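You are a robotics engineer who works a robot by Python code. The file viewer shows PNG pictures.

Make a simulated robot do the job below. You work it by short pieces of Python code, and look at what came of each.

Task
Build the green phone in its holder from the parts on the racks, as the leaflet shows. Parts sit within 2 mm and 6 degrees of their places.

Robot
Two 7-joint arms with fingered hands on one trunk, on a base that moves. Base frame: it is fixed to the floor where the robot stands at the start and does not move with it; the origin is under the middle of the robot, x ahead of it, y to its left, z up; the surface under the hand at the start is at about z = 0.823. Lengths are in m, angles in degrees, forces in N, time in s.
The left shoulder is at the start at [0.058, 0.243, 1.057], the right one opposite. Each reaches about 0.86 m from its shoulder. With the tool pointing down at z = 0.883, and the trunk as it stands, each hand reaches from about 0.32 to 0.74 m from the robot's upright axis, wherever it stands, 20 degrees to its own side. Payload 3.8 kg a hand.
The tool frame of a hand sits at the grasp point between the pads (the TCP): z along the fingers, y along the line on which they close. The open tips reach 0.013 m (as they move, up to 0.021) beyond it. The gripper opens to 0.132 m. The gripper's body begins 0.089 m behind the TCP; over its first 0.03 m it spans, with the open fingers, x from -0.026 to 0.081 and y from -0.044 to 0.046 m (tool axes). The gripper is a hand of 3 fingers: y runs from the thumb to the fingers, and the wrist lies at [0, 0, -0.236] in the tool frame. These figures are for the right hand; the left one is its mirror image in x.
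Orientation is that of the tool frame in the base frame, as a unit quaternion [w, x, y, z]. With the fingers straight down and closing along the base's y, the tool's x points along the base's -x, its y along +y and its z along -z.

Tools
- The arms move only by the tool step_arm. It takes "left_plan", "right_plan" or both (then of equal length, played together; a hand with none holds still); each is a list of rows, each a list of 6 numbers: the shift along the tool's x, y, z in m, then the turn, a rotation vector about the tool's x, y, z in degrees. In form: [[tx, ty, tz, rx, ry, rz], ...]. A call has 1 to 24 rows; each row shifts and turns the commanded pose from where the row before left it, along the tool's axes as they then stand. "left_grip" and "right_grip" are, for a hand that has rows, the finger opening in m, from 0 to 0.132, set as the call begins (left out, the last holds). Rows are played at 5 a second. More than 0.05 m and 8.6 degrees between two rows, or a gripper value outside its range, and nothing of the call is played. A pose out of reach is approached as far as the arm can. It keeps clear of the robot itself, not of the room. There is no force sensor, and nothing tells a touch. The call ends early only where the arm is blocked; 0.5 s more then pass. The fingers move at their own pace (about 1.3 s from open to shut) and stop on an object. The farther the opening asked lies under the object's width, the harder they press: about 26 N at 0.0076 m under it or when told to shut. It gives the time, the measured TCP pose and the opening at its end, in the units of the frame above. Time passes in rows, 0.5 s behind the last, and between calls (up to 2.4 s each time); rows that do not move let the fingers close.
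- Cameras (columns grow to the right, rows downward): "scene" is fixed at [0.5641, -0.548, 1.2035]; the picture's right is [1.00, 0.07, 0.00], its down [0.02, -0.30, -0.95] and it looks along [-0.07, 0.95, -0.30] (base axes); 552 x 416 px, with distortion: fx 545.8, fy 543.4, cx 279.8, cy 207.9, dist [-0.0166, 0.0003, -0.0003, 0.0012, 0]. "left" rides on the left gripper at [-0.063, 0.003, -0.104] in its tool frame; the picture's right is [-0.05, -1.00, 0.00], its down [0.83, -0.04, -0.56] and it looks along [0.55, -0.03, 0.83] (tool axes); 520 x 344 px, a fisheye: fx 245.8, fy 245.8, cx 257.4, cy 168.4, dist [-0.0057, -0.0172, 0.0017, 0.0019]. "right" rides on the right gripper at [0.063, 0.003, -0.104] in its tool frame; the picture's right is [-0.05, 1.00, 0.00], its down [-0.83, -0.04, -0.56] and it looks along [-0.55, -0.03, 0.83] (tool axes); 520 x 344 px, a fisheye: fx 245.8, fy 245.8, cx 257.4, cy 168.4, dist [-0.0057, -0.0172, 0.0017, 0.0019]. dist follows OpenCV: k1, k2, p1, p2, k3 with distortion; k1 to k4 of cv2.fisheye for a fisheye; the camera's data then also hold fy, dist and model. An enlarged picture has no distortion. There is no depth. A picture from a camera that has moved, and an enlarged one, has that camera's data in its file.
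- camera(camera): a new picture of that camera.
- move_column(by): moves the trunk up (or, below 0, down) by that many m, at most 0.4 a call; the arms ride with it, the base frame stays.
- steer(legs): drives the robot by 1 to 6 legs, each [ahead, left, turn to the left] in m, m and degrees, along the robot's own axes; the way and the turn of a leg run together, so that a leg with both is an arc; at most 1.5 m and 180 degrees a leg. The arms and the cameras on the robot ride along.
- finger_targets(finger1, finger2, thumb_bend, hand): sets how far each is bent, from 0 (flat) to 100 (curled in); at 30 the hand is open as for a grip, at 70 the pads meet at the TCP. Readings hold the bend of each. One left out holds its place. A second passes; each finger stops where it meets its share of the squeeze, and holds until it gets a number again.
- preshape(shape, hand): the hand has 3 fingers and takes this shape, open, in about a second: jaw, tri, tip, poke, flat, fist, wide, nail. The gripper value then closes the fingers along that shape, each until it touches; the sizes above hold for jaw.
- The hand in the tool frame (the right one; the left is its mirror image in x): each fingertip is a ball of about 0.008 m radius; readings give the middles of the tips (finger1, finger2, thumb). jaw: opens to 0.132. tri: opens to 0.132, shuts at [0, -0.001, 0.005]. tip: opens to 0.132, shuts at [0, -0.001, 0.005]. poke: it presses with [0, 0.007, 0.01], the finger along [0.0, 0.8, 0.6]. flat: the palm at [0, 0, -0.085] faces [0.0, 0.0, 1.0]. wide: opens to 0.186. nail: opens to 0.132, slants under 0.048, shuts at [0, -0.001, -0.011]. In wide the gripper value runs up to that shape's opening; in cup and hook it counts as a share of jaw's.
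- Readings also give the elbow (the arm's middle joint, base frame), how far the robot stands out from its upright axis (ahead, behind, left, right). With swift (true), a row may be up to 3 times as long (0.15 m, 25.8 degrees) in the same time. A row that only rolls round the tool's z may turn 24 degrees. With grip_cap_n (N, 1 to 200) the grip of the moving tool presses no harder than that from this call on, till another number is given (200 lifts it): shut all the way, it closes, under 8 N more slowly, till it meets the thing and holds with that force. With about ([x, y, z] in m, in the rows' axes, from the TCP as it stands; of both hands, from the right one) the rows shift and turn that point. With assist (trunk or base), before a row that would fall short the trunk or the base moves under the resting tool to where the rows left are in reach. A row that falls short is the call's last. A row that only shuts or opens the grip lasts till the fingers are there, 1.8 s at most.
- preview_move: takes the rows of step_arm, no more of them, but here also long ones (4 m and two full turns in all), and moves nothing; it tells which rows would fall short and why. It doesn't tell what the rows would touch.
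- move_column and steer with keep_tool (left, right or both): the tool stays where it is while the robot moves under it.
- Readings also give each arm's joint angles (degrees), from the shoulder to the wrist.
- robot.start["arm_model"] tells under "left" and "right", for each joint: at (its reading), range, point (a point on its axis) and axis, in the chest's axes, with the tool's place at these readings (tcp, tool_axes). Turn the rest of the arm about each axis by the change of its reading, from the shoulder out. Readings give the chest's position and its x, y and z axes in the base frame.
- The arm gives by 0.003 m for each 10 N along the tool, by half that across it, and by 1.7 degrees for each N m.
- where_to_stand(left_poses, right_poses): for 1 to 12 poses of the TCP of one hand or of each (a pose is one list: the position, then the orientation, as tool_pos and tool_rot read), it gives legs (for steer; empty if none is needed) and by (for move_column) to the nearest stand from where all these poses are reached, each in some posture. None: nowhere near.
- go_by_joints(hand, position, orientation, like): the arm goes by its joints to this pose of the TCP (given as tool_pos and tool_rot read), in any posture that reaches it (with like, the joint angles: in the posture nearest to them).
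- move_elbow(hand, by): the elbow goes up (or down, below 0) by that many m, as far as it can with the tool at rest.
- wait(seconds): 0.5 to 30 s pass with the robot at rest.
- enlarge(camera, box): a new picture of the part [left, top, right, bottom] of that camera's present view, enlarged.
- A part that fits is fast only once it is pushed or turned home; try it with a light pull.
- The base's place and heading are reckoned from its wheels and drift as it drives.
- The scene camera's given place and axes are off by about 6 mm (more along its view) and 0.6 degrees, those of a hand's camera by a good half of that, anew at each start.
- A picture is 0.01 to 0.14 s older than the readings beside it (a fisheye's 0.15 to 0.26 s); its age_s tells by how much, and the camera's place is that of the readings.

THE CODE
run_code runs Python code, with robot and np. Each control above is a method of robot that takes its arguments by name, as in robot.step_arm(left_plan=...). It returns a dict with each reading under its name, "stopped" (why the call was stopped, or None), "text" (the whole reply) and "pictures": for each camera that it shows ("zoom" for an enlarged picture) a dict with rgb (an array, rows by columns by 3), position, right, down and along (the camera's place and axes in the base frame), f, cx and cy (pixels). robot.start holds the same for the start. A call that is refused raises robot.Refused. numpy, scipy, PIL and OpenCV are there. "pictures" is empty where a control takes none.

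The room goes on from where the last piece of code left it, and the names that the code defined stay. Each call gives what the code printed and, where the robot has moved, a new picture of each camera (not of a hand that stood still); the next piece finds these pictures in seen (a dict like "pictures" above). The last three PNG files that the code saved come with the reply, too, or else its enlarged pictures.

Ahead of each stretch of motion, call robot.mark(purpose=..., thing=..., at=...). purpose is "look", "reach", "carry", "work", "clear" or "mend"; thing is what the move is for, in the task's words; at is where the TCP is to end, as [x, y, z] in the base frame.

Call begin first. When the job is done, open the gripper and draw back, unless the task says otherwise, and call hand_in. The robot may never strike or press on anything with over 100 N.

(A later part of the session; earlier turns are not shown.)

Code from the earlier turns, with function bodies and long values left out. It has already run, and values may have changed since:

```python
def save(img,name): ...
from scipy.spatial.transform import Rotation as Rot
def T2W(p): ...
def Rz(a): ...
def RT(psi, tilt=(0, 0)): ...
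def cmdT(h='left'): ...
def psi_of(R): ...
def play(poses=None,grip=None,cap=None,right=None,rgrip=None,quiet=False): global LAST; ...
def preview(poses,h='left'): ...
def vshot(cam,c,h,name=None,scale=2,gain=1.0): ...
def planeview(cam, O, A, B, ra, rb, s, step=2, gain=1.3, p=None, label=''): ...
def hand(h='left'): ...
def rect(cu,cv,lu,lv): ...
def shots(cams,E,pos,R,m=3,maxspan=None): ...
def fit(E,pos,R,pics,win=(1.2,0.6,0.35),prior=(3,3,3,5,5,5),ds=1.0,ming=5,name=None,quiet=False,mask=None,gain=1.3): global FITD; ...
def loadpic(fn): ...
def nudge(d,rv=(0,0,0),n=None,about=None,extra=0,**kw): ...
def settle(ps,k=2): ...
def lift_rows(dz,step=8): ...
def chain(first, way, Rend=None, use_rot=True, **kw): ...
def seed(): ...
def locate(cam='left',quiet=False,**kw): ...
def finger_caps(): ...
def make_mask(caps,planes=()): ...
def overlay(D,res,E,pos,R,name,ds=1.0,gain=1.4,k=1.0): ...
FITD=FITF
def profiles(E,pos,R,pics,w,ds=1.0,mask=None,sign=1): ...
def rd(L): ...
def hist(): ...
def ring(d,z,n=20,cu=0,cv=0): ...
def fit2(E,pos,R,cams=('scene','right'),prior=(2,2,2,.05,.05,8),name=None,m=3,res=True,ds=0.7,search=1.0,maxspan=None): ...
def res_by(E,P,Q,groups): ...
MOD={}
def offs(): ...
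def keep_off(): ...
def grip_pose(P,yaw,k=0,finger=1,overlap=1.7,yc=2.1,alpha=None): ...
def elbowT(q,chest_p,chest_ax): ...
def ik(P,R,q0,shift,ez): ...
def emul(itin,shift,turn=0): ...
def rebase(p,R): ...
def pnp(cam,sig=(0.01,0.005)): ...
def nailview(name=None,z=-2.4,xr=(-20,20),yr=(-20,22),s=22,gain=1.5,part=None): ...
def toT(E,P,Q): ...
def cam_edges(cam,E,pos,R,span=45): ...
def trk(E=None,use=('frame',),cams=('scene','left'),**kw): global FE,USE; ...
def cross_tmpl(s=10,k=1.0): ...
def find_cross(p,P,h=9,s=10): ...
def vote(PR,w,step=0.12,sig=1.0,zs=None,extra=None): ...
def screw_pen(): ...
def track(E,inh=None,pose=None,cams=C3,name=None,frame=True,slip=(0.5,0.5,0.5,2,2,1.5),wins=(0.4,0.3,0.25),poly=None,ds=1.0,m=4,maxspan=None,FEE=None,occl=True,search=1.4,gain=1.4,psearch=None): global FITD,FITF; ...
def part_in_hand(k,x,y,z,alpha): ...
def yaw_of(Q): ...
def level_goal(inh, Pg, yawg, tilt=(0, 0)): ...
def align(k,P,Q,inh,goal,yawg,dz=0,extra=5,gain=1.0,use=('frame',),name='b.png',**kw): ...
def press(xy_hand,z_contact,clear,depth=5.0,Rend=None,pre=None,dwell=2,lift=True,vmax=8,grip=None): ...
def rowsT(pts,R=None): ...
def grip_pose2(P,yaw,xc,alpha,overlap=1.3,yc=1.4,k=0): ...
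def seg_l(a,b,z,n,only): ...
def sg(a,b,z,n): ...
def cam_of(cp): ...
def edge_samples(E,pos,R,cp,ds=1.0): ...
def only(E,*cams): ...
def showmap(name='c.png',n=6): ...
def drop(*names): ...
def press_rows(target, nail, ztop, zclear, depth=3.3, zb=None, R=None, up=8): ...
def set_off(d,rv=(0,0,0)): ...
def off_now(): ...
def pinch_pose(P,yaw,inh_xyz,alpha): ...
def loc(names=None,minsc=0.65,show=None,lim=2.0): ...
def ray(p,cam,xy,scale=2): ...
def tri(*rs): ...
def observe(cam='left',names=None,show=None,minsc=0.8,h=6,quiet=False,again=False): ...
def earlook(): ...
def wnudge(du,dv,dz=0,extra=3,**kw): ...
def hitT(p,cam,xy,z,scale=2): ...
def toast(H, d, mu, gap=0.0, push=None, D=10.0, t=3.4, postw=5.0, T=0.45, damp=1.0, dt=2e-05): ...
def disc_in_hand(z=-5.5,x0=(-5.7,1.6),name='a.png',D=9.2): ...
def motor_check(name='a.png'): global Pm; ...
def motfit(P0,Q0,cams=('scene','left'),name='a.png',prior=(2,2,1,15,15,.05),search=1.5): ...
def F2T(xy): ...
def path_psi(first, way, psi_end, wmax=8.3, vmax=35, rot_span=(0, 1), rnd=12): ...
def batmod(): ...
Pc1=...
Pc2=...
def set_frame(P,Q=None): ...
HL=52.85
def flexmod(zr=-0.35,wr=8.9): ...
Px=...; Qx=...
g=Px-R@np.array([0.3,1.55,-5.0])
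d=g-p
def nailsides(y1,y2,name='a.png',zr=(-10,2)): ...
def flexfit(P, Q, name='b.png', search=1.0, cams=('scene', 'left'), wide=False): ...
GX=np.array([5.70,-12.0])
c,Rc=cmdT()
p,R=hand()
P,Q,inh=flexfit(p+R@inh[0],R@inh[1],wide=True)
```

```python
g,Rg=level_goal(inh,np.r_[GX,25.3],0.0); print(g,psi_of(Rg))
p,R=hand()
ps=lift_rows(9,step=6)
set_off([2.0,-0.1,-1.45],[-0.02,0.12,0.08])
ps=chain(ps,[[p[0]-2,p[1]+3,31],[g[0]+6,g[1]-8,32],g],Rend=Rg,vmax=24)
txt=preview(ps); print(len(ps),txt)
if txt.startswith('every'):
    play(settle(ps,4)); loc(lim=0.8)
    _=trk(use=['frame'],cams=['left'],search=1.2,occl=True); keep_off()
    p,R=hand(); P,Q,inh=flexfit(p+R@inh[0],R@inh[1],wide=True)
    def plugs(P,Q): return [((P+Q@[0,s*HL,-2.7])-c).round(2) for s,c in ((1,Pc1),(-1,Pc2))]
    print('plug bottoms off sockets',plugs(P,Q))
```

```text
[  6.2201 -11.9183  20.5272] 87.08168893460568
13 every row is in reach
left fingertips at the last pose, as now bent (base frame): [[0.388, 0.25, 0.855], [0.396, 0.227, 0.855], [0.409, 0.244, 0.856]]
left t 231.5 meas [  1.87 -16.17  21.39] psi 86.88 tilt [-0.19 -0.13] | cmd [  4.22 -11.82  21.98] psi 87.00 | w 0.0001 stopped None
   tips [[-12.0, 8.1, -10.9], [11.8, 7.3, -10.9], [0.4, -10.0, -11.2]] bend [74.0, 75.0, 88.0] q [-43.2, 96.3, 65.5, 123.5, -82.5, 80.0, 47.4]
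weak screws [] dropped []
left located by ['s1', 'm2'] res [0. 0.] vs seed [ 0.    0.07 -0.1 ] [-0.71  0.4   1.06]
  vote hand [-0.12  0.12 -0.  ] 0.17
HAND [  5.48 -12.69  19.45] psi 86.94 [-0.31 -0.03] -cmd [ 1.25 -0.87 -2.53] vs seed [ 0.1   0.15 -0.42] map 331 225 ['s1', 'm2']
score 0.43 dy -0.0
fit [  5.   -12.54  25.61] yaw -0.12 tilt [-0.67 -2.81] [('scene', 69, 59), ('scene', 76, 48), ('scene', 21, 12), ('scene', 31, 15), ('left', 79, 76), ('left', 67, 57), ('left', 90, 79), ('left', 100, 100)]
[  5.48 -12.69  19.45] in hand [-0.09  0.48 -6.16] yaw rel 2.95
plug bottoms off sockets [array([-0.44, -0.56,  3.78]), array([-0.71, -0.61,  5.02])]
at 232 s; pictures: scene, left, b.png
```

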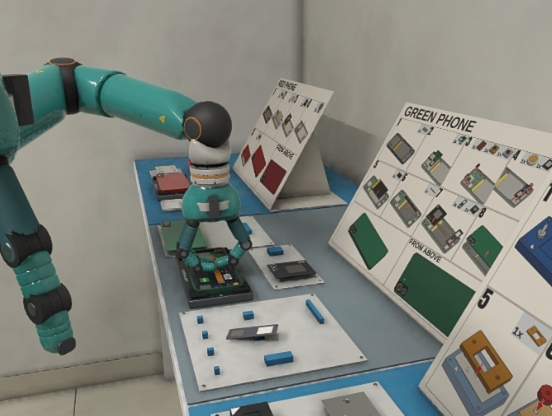

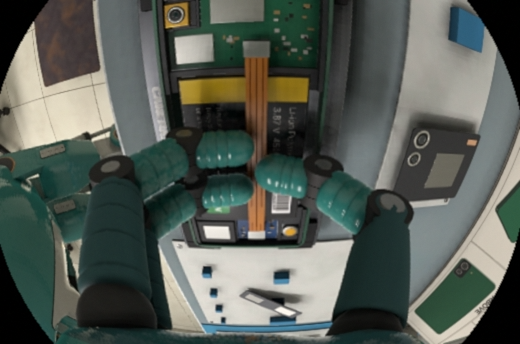

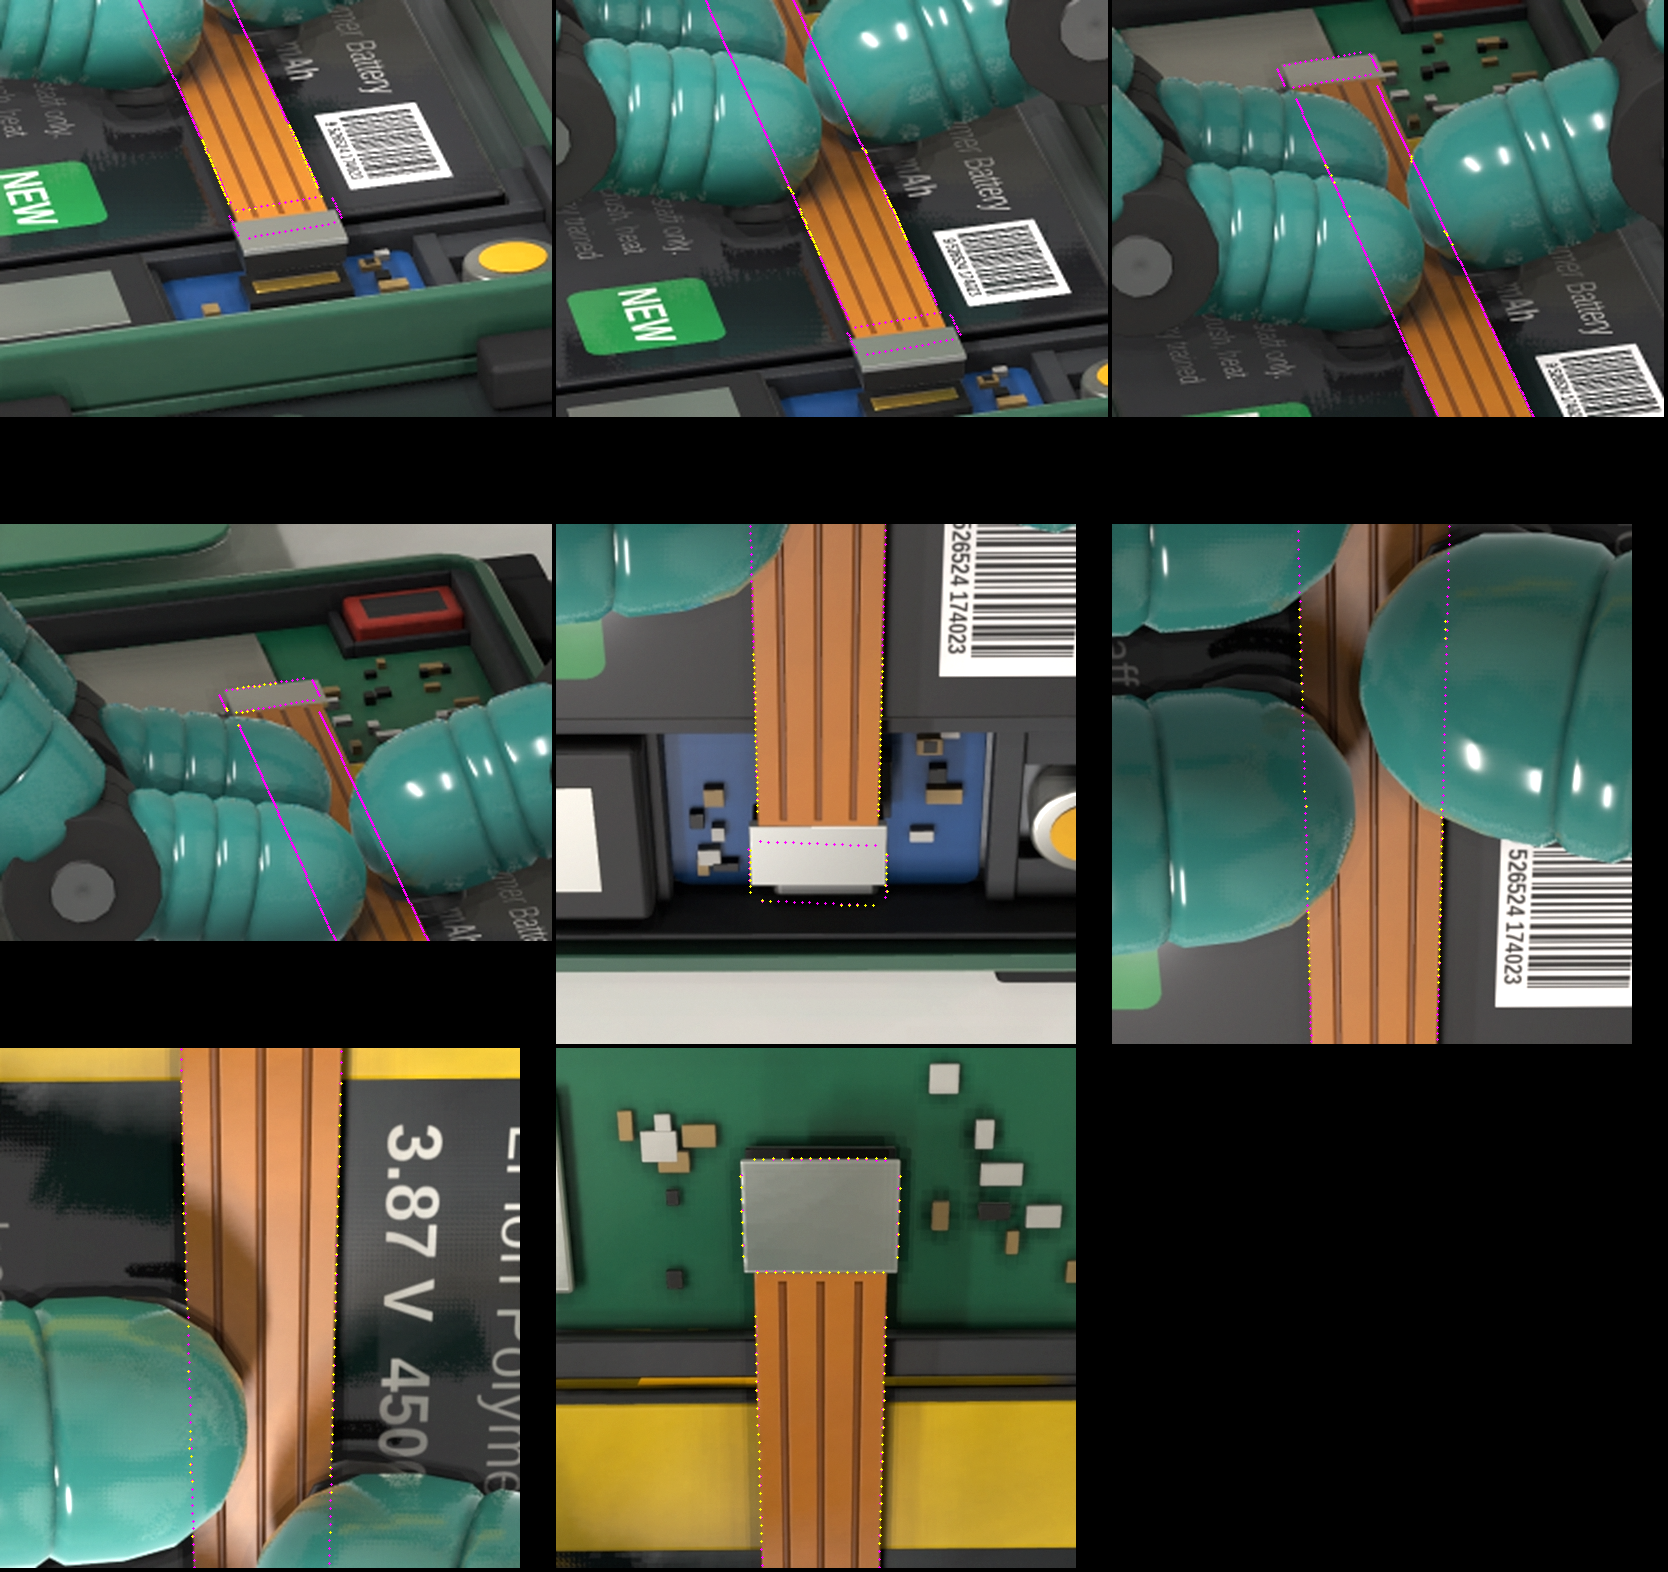

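```python
inh0=(np.array([0.11,0.5,-4.77]),RT(0).T@Rz(-90)@Rz(2.93)@Rot.from_rotvec(np.radians([0.47,-3.2,0])).as_matrix())
p,R=hand(); print('check yaw',yaw_of(R@inh0[1]))
set_off([1.8,-0.5,-1.7],[-0.2,0.0,0.0]); seed(); locate('left')
P,Q,inh,pics=trk(MOD['flex'],inh=inh0,use=['frame'],cams=['scene','left'],slip=(.3,.3,.3,.6,2,.5),search=1.0,psearch=0.4,maxspan=36,name='b.png',ds=0.7,poly=rect(0,0,10.5,113)); keep_off()
print('plug bottoms off sockets',plugs(P,Q)); showmap('c.png')
```

```text
check yaw -0.1270521299859705
left located by ['s1', 'm2'] res [0. 0.] vs seed [-0.    0.08  0.02] [-0.53  0.04  0.83]
  vote hand [-0.04  0.2   0.08] 0.16  vote part [0.08 0.2  0.2 ] 0.34
PART [  5.26 -12.42  24.74] yaw -0.18 tilt [0.1  0.46] [('scene', 42, 39), ('scene', 2, 2), ('scene', 3, 1), ('scene', 27, 25), ('left', 88, 88), ('left', 33, 31), ('left', 56, 56), ('left', 88, 88)] slip [ 0.07  0.25  0.63  0.09  3.66 -0.  ] in hand [-0.14  0.44 -5.4 ]
HAND [  5.69 -12.63  19.33] psi 86.88 [-0.45  0.01] -cmd [ 1.47 -0.81 -2.64] vs seed [-0.33 -0.31 -0.94] map 354 250 ['s1', 'm2']
plug bottoms off sockets [array([-0.31, -0.4 ,  3.61]), array([-0.63, -0.46,  3.44])]
[-18. -73.  22.] 97 med 0.09 mad 0.09
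[-25.  26.  21.] 76 med -0.01 mad 0.03
[ 23. -70.  22.] 116 med 0.07 mad 0.07
[36. -4. 23.] 7 med -0.33 mad 0.33
[28. 29. 21.] 58 med 0.02 mad 0.17
at 232 s; pictures: b.png, c.png
```

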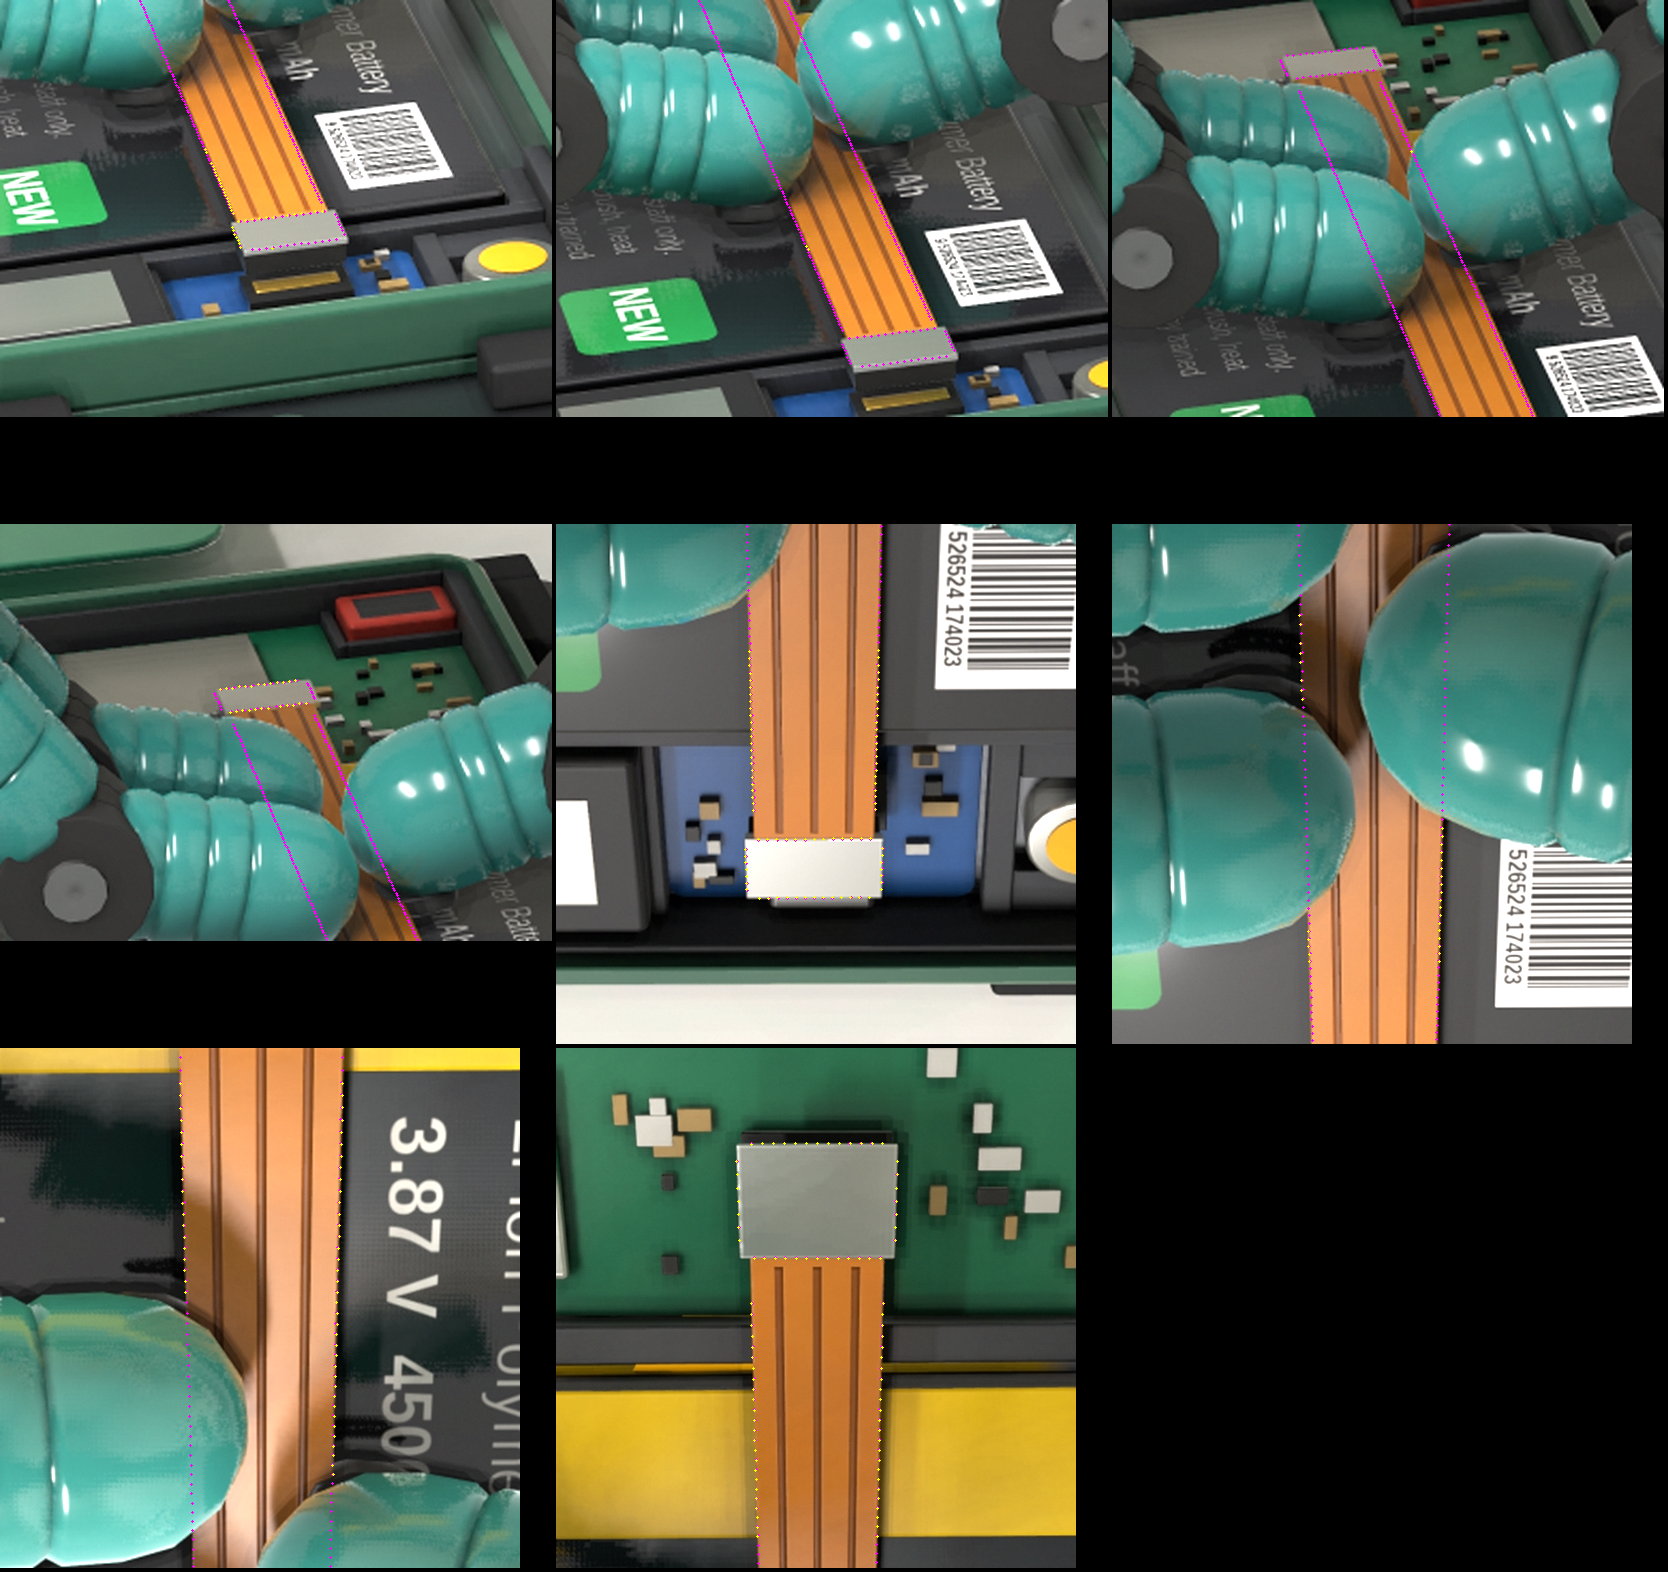

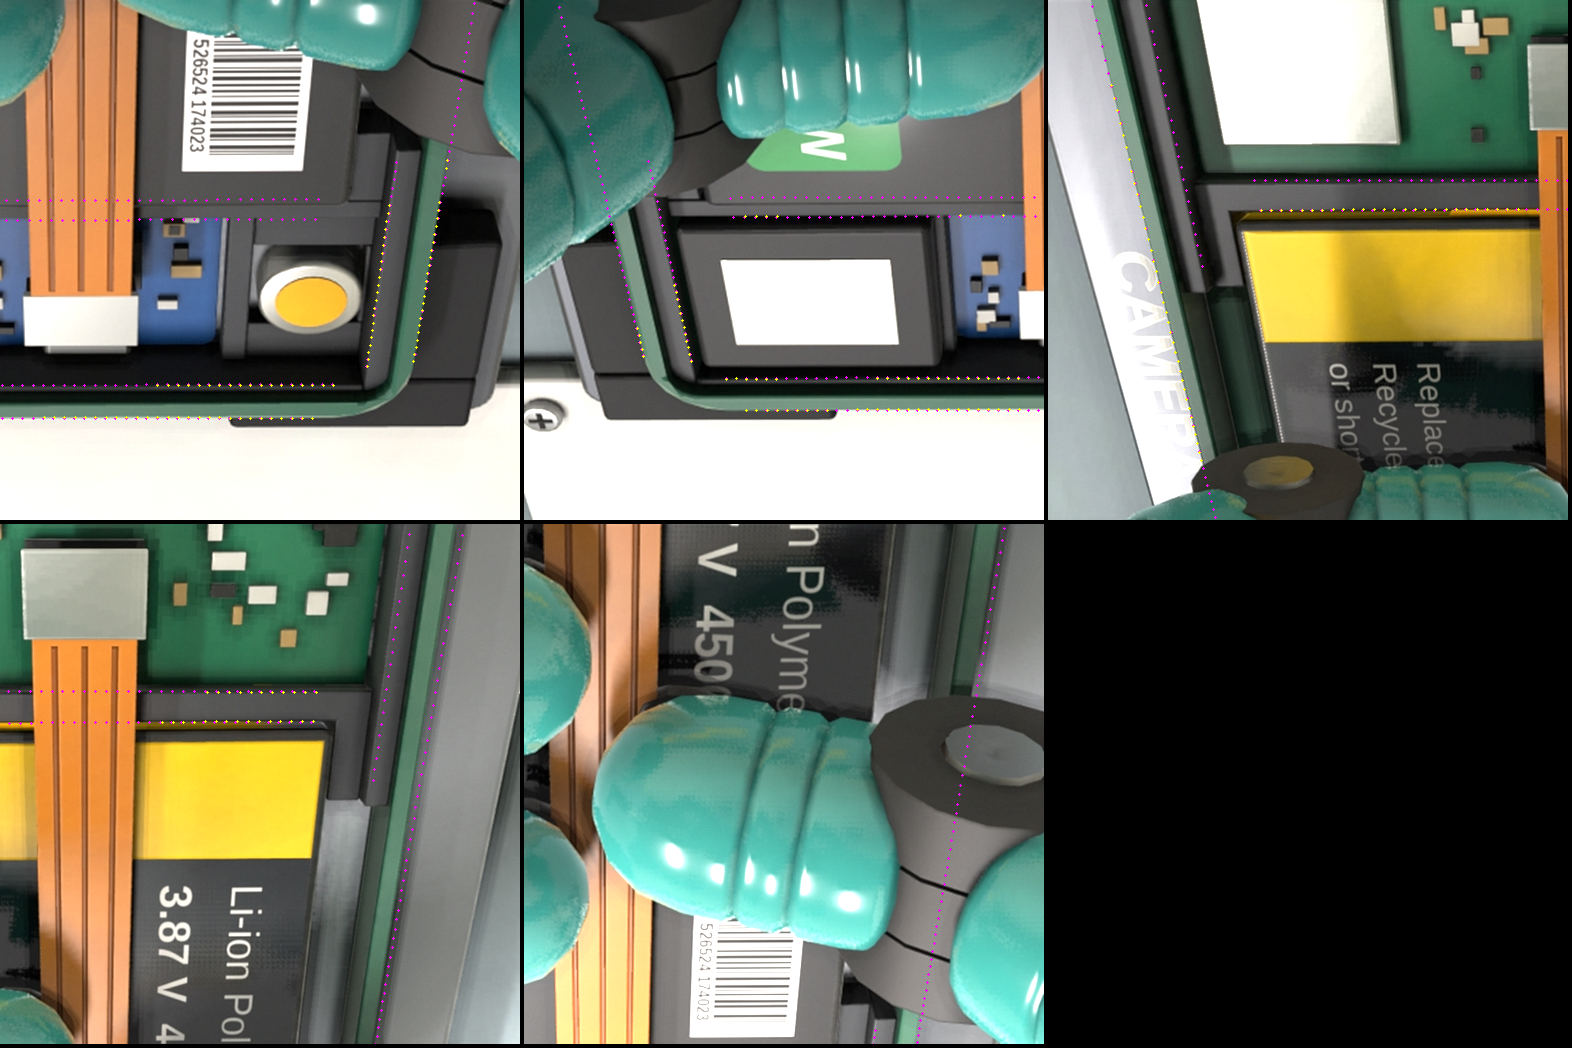

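```python
print(hand()[0].round(2),cmdT()[0].round(2),off_now())
print(P,yaw_of(Q),plugs(P,Q))
```

```text
[  5.69 -12.63  19.33] [  4.22 -11.82  21.98] (array([ 1.47, -0.81, -2.64]), array([-0.47,  0.13, -0.12]))
[  5.2602 -12.4198  24.7357] -0.17928044403826654 [array([-0.31, -0.4 ,  3.61]), array([-0.63, -0.46,  3.44])]
at 232 s; pictures: none, as the robot has not moved
```

```python
vshot('scene',Pc1+[0,0,3],14,'a.png',gain=1.5)
vshot('scene',Pc2+[0,0,3],14,'b.png',gain=1.5)
vshot('left',Pc1+[0,0,3],14,'c.png',gain=1.5)
```

```text
(cam, O, A, B, ra, rb, s, step=2, gain=1.3, p=None, label='')
at 232 s; pictures: a.png, b.png, c.png
```

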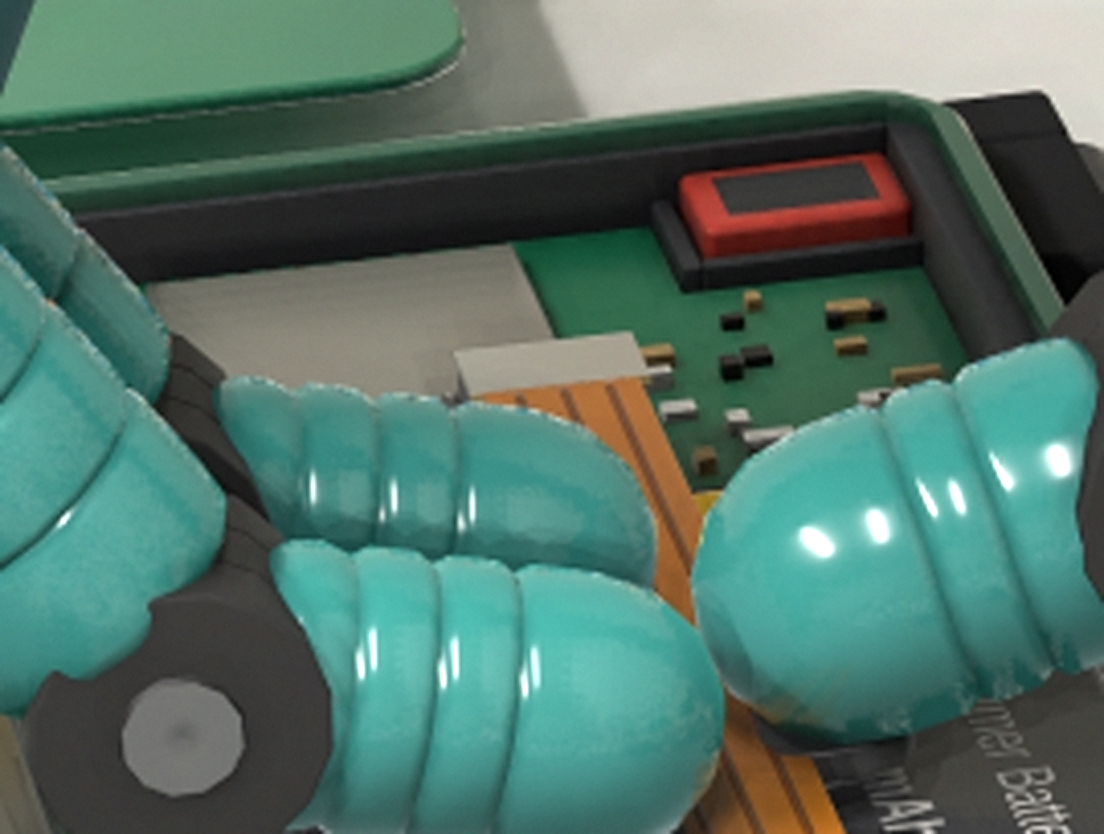

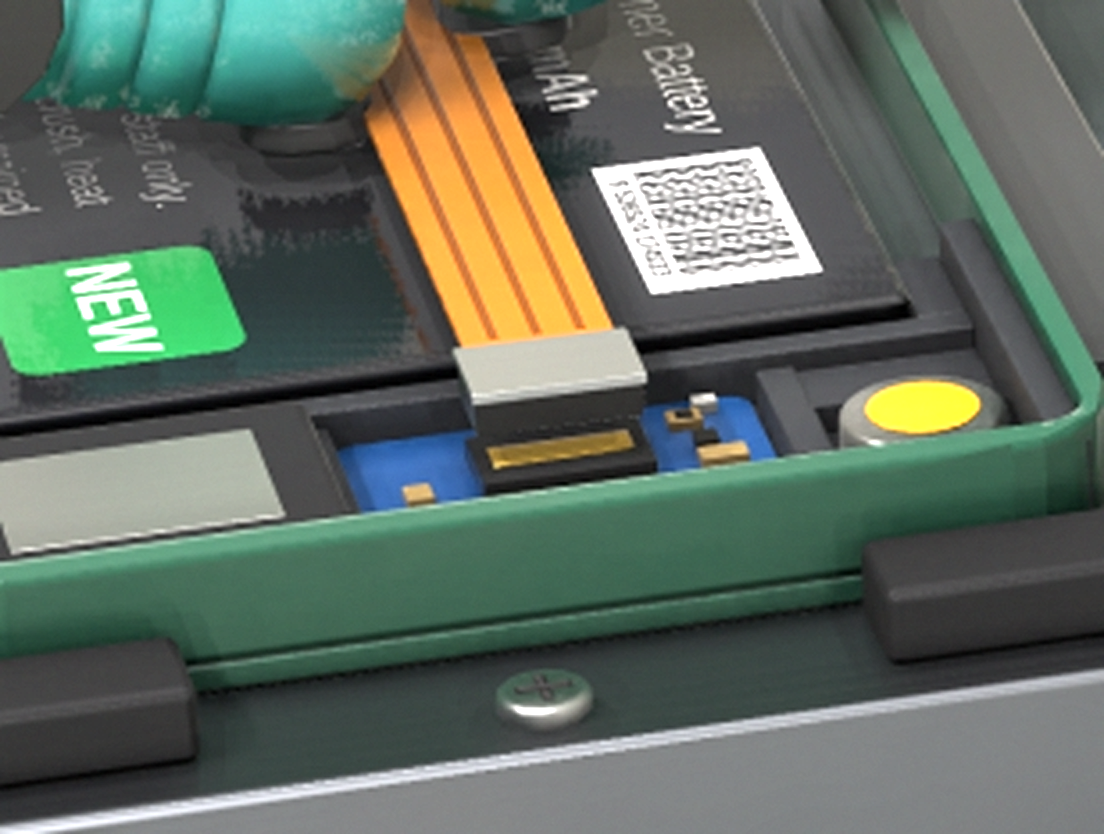

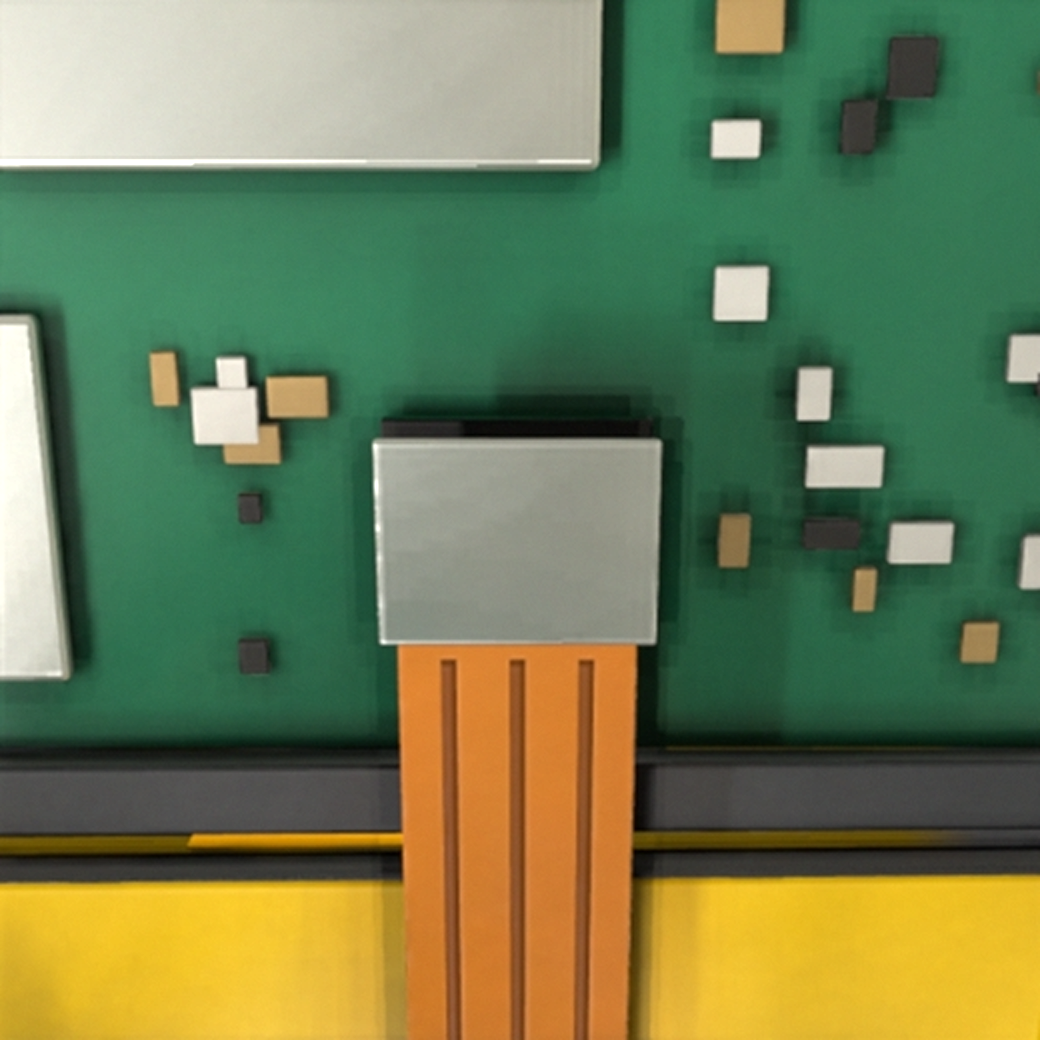

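```python
robot.mark(purpose='carry',thing='flex cable',at=T2W([6.0,-12.2,17.5]).tolist())
nudge([0.35,0.35,-2.2],n=2,extra=4)
seed()
P,Q,inh2,_=trk(MOD['flex'],inh=inh,use=['frame'],slip=(.5,.5,2,2,4,1),search=1.2,psearch=1.5,maxspan=36,name='a.png')
print(plugs(P,Q))
vshot('scene',Pc2+[0,12,3],18,'b.png',gain=1.5)
vshot('left',Pc1+[0,-12,3],20,'c.png',gain=1.5)
```

```text
left t 232.8 meas [  1.61 -14.04  20.39] psi 86.88 tilt [-0.19 -0.13] | cmd [  4.57 -11.47  19.78] psi 87.00 | w 0.0001 stopped None
   tips [[-12.0, 8.1, -10.9], [11.8, 7.3, -10.9], [0.4, -10.0, -11.2]] bend [74.0, 75.0, 88.0] q [-43.3, 96.2, 65.3, 123.4, -82.6, 79.7, 47.2]
  vote hand [ 0.12 -0.    0.12] 0.29  vote part [-0.06  0.06  1.02] 0.51
PART [  5.62 -11.24  23.78] yaw -0.30 tilt [ 0.28 -3.32] [('scene', 48, 47), ('scene', 36, 36), ('scene', 5, 5), ('scene', 27, 25), ('left', 46, 45), ('left', 25, 25), ('left', 38, 38), ('left', 62, 61)] slip [-0.05  0.04  0.44  0.08 -3.84 -0.03] in hand [-0.17  0.49 -5.85]
HAND [  6.1  -11.48  17.93] psi 86.80 [-0.34  0.06] -cmd [ 1.53 -0.01 -1.84] vs seed [0.05 0.8  0.8 ] map 403 309 ['s1', 'm2']
[array([0.33, 0.79, 2.84]), array([-0.18,  0.73,  2.31])]
at 233 s; pictures: scene, a.png, b.png, c.png
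```

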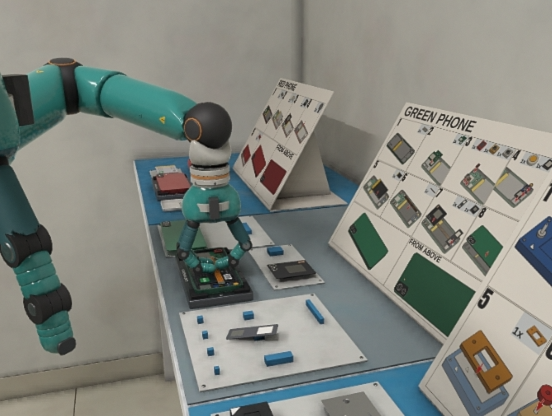

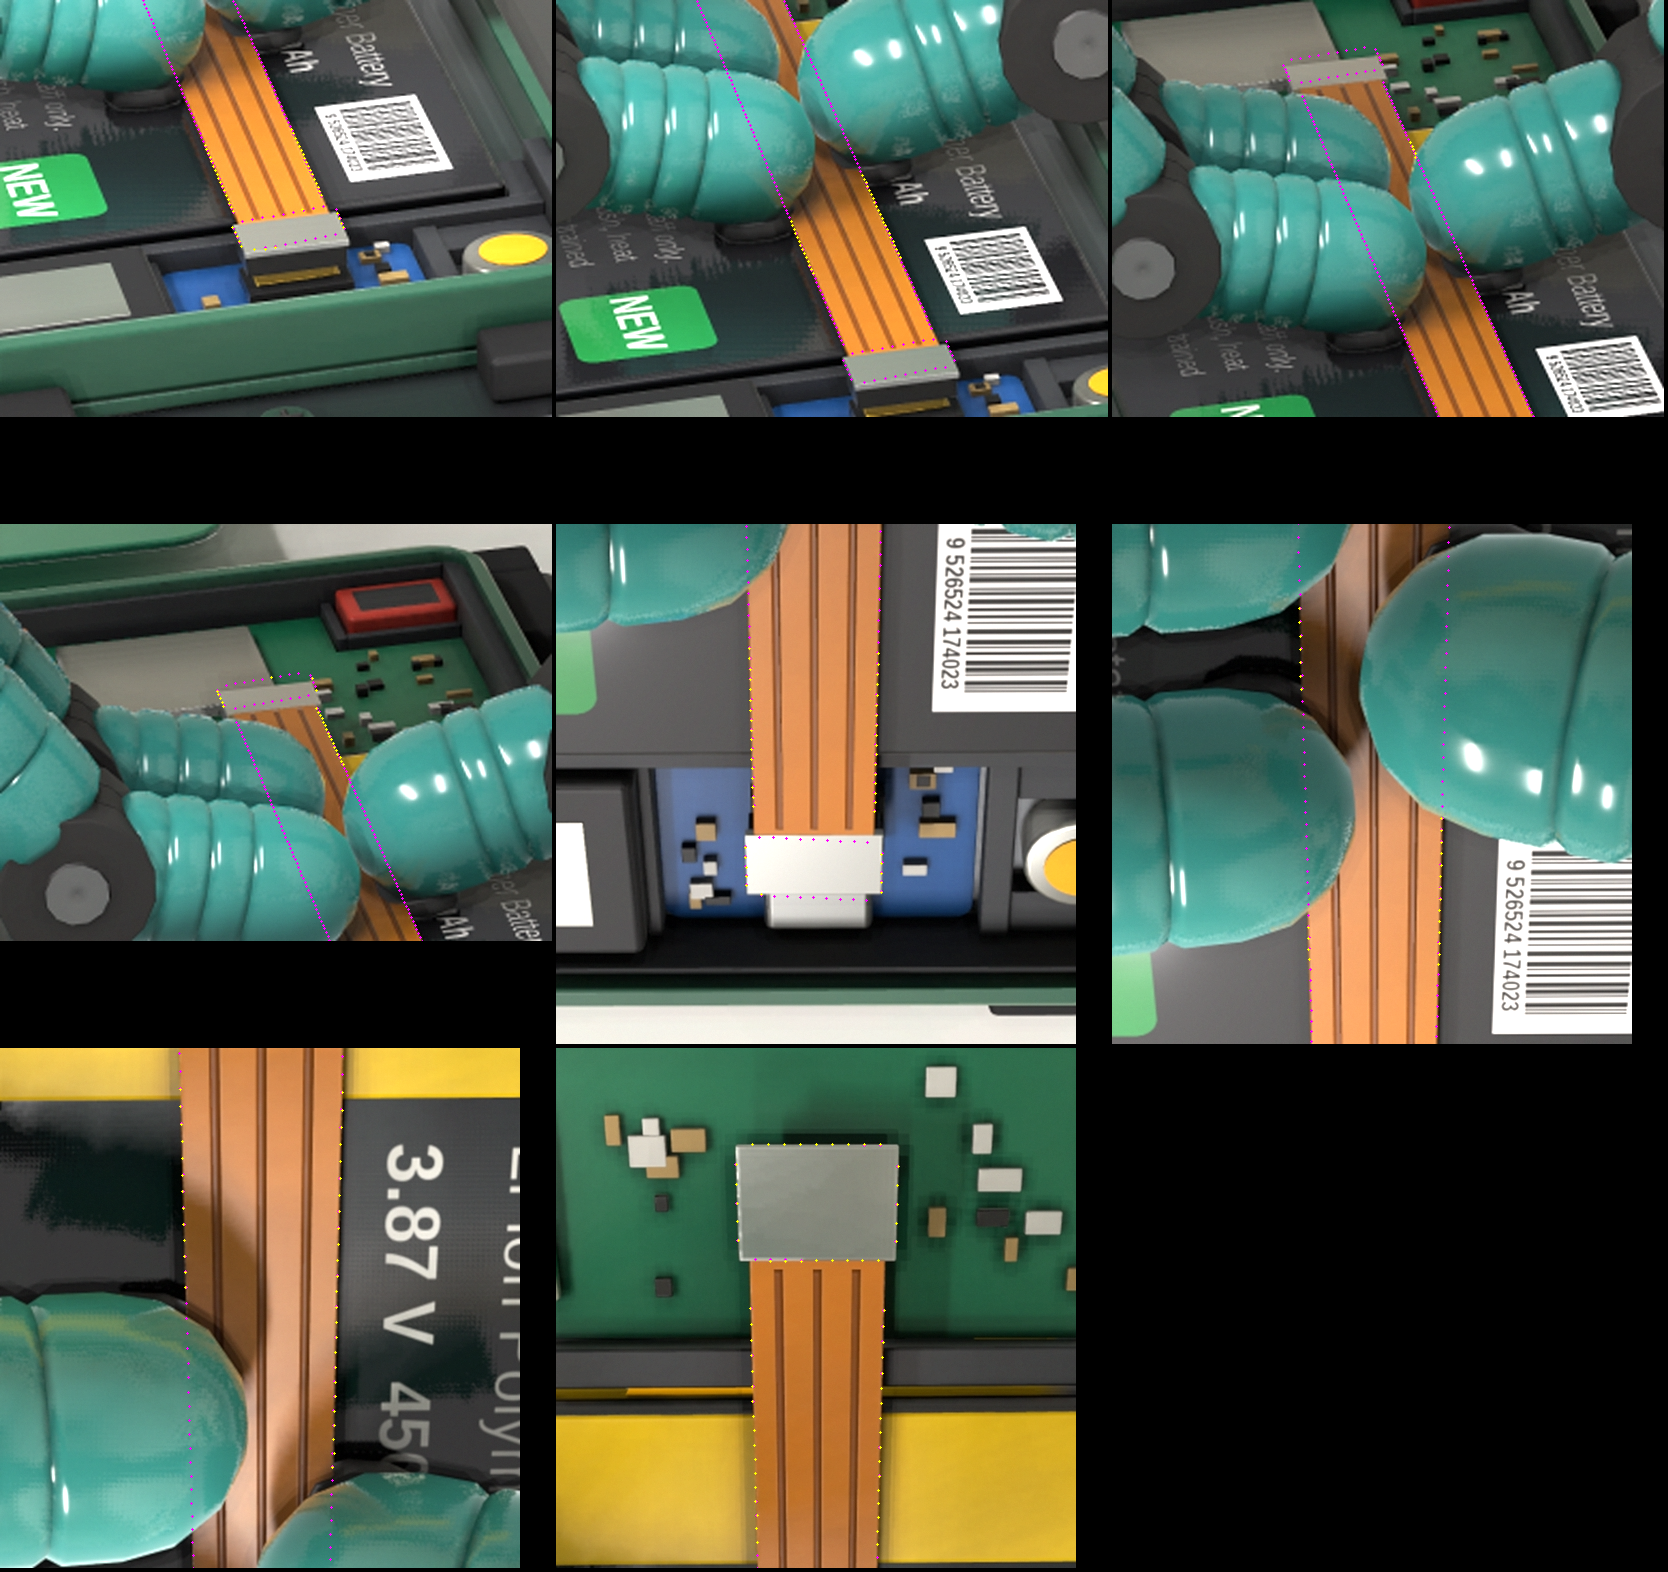

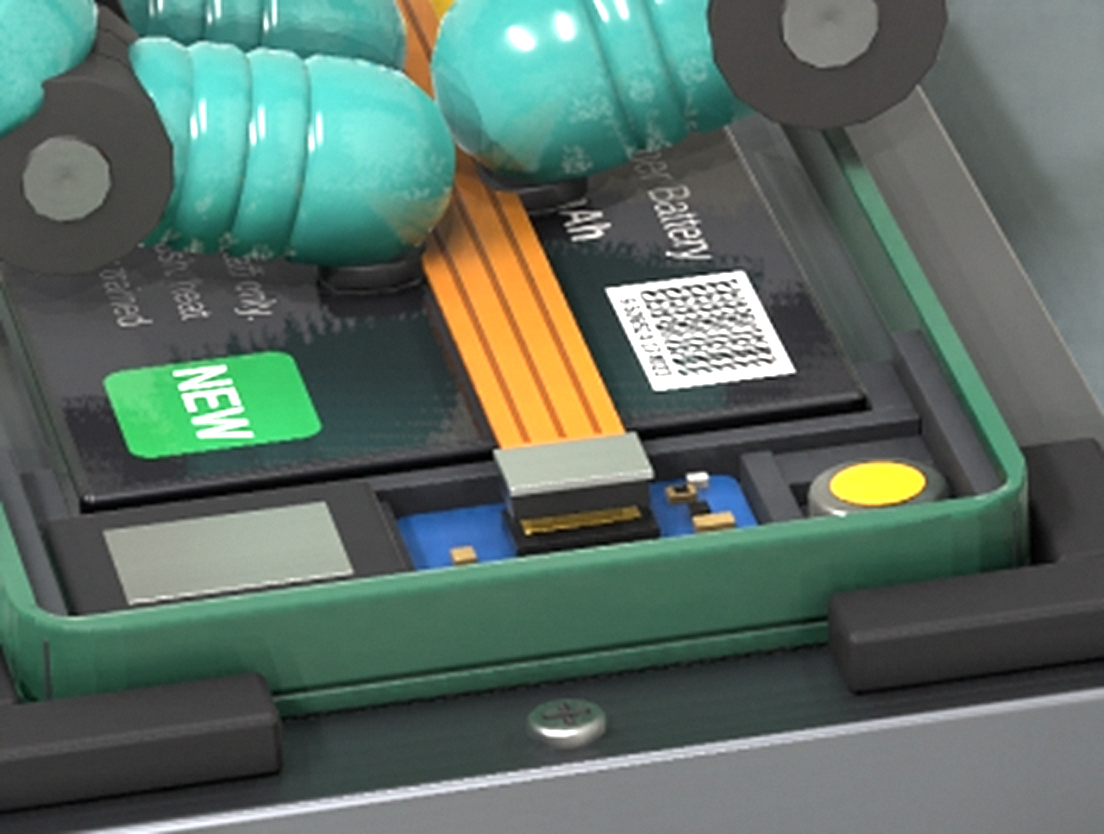

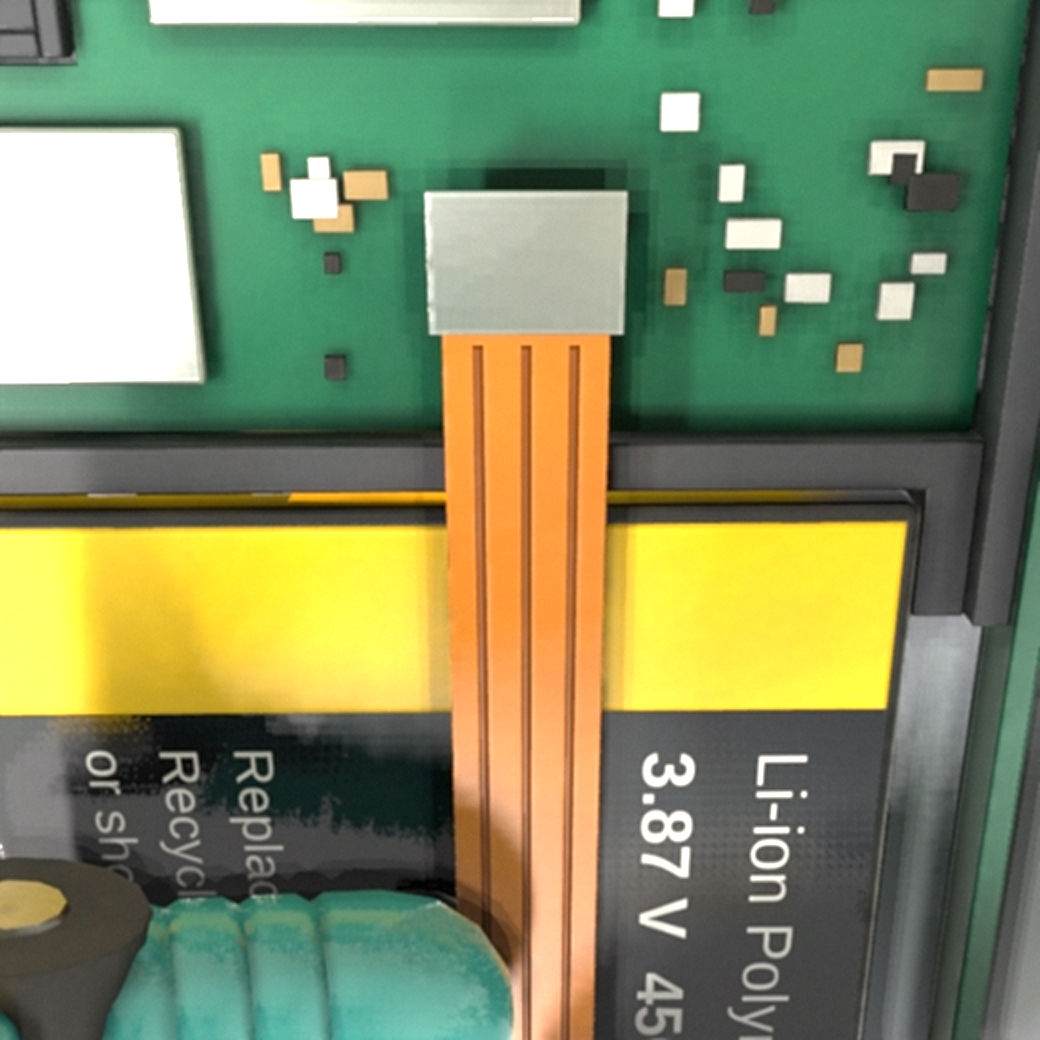

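```python
keep_off()
nudge([-0.15,-0.9,0.0],n=1,extra=3)
seed()
P,Q,inh2,_=trk(MOD['flex'],inh=inh2,use=['frame'],slip=(.5,.5,1,2,2,1),search=1.2,psearch=1.0,maxspan=36)
print(plugs(P,Q))
vshot('left',Pc1+[0,0,3],14,'c.png',gain=1.5)
```

```text
left t 233.7 meas [  1.56 -14.45  19.39] psi 86.88 tilt [-0.19 -0.13] | cmd [  4.42 -12.37  19.78] psi 87.00 | w 0.0001 stopped None
   tips [[-12.0, 8.1, -10.9], [11.8, 7.3, -10.9], [0.4, -10.0, -11.2]] bend [74.0, 75.0, 88.0] q [-43.2, 96.3, 65.3, 123.5, -82.6, 79.7, 47.4]
  vote hand [-0. -0. -0.] 0.39  vote part [-0.04 -0.04 -0.04] 0.63
PART [  5.42 -12.27  23.55] yaw -0.31 tilt [ 0.44 -2.16] [('scene', 59, 55), ('scene', 37, 37), ('scene', 4, 2), ('scene', 24, 21), ('left', 62, 57), ('left', 23, 22), ('left', 38, 38), ('left', 62, 62)] slip [ 0.02 -0.05 -0.39  0.08  1.13  0.05] in hand [-0.12  0.48 -5.45]
HAND [  5.88 -12.44  18.09] psi 86.75 [-0.26  0.09] -cmd [ 1.46 -0.07 -1.68] vs seed [-0.07 -0.07  0.16] map 422 325 ['s1', 'm2']
[array([ 0.08, -0.23,  2.75]), array([-0.44, -0.29,  1.93])]
at 234 s; pictures: scene, c.png
```

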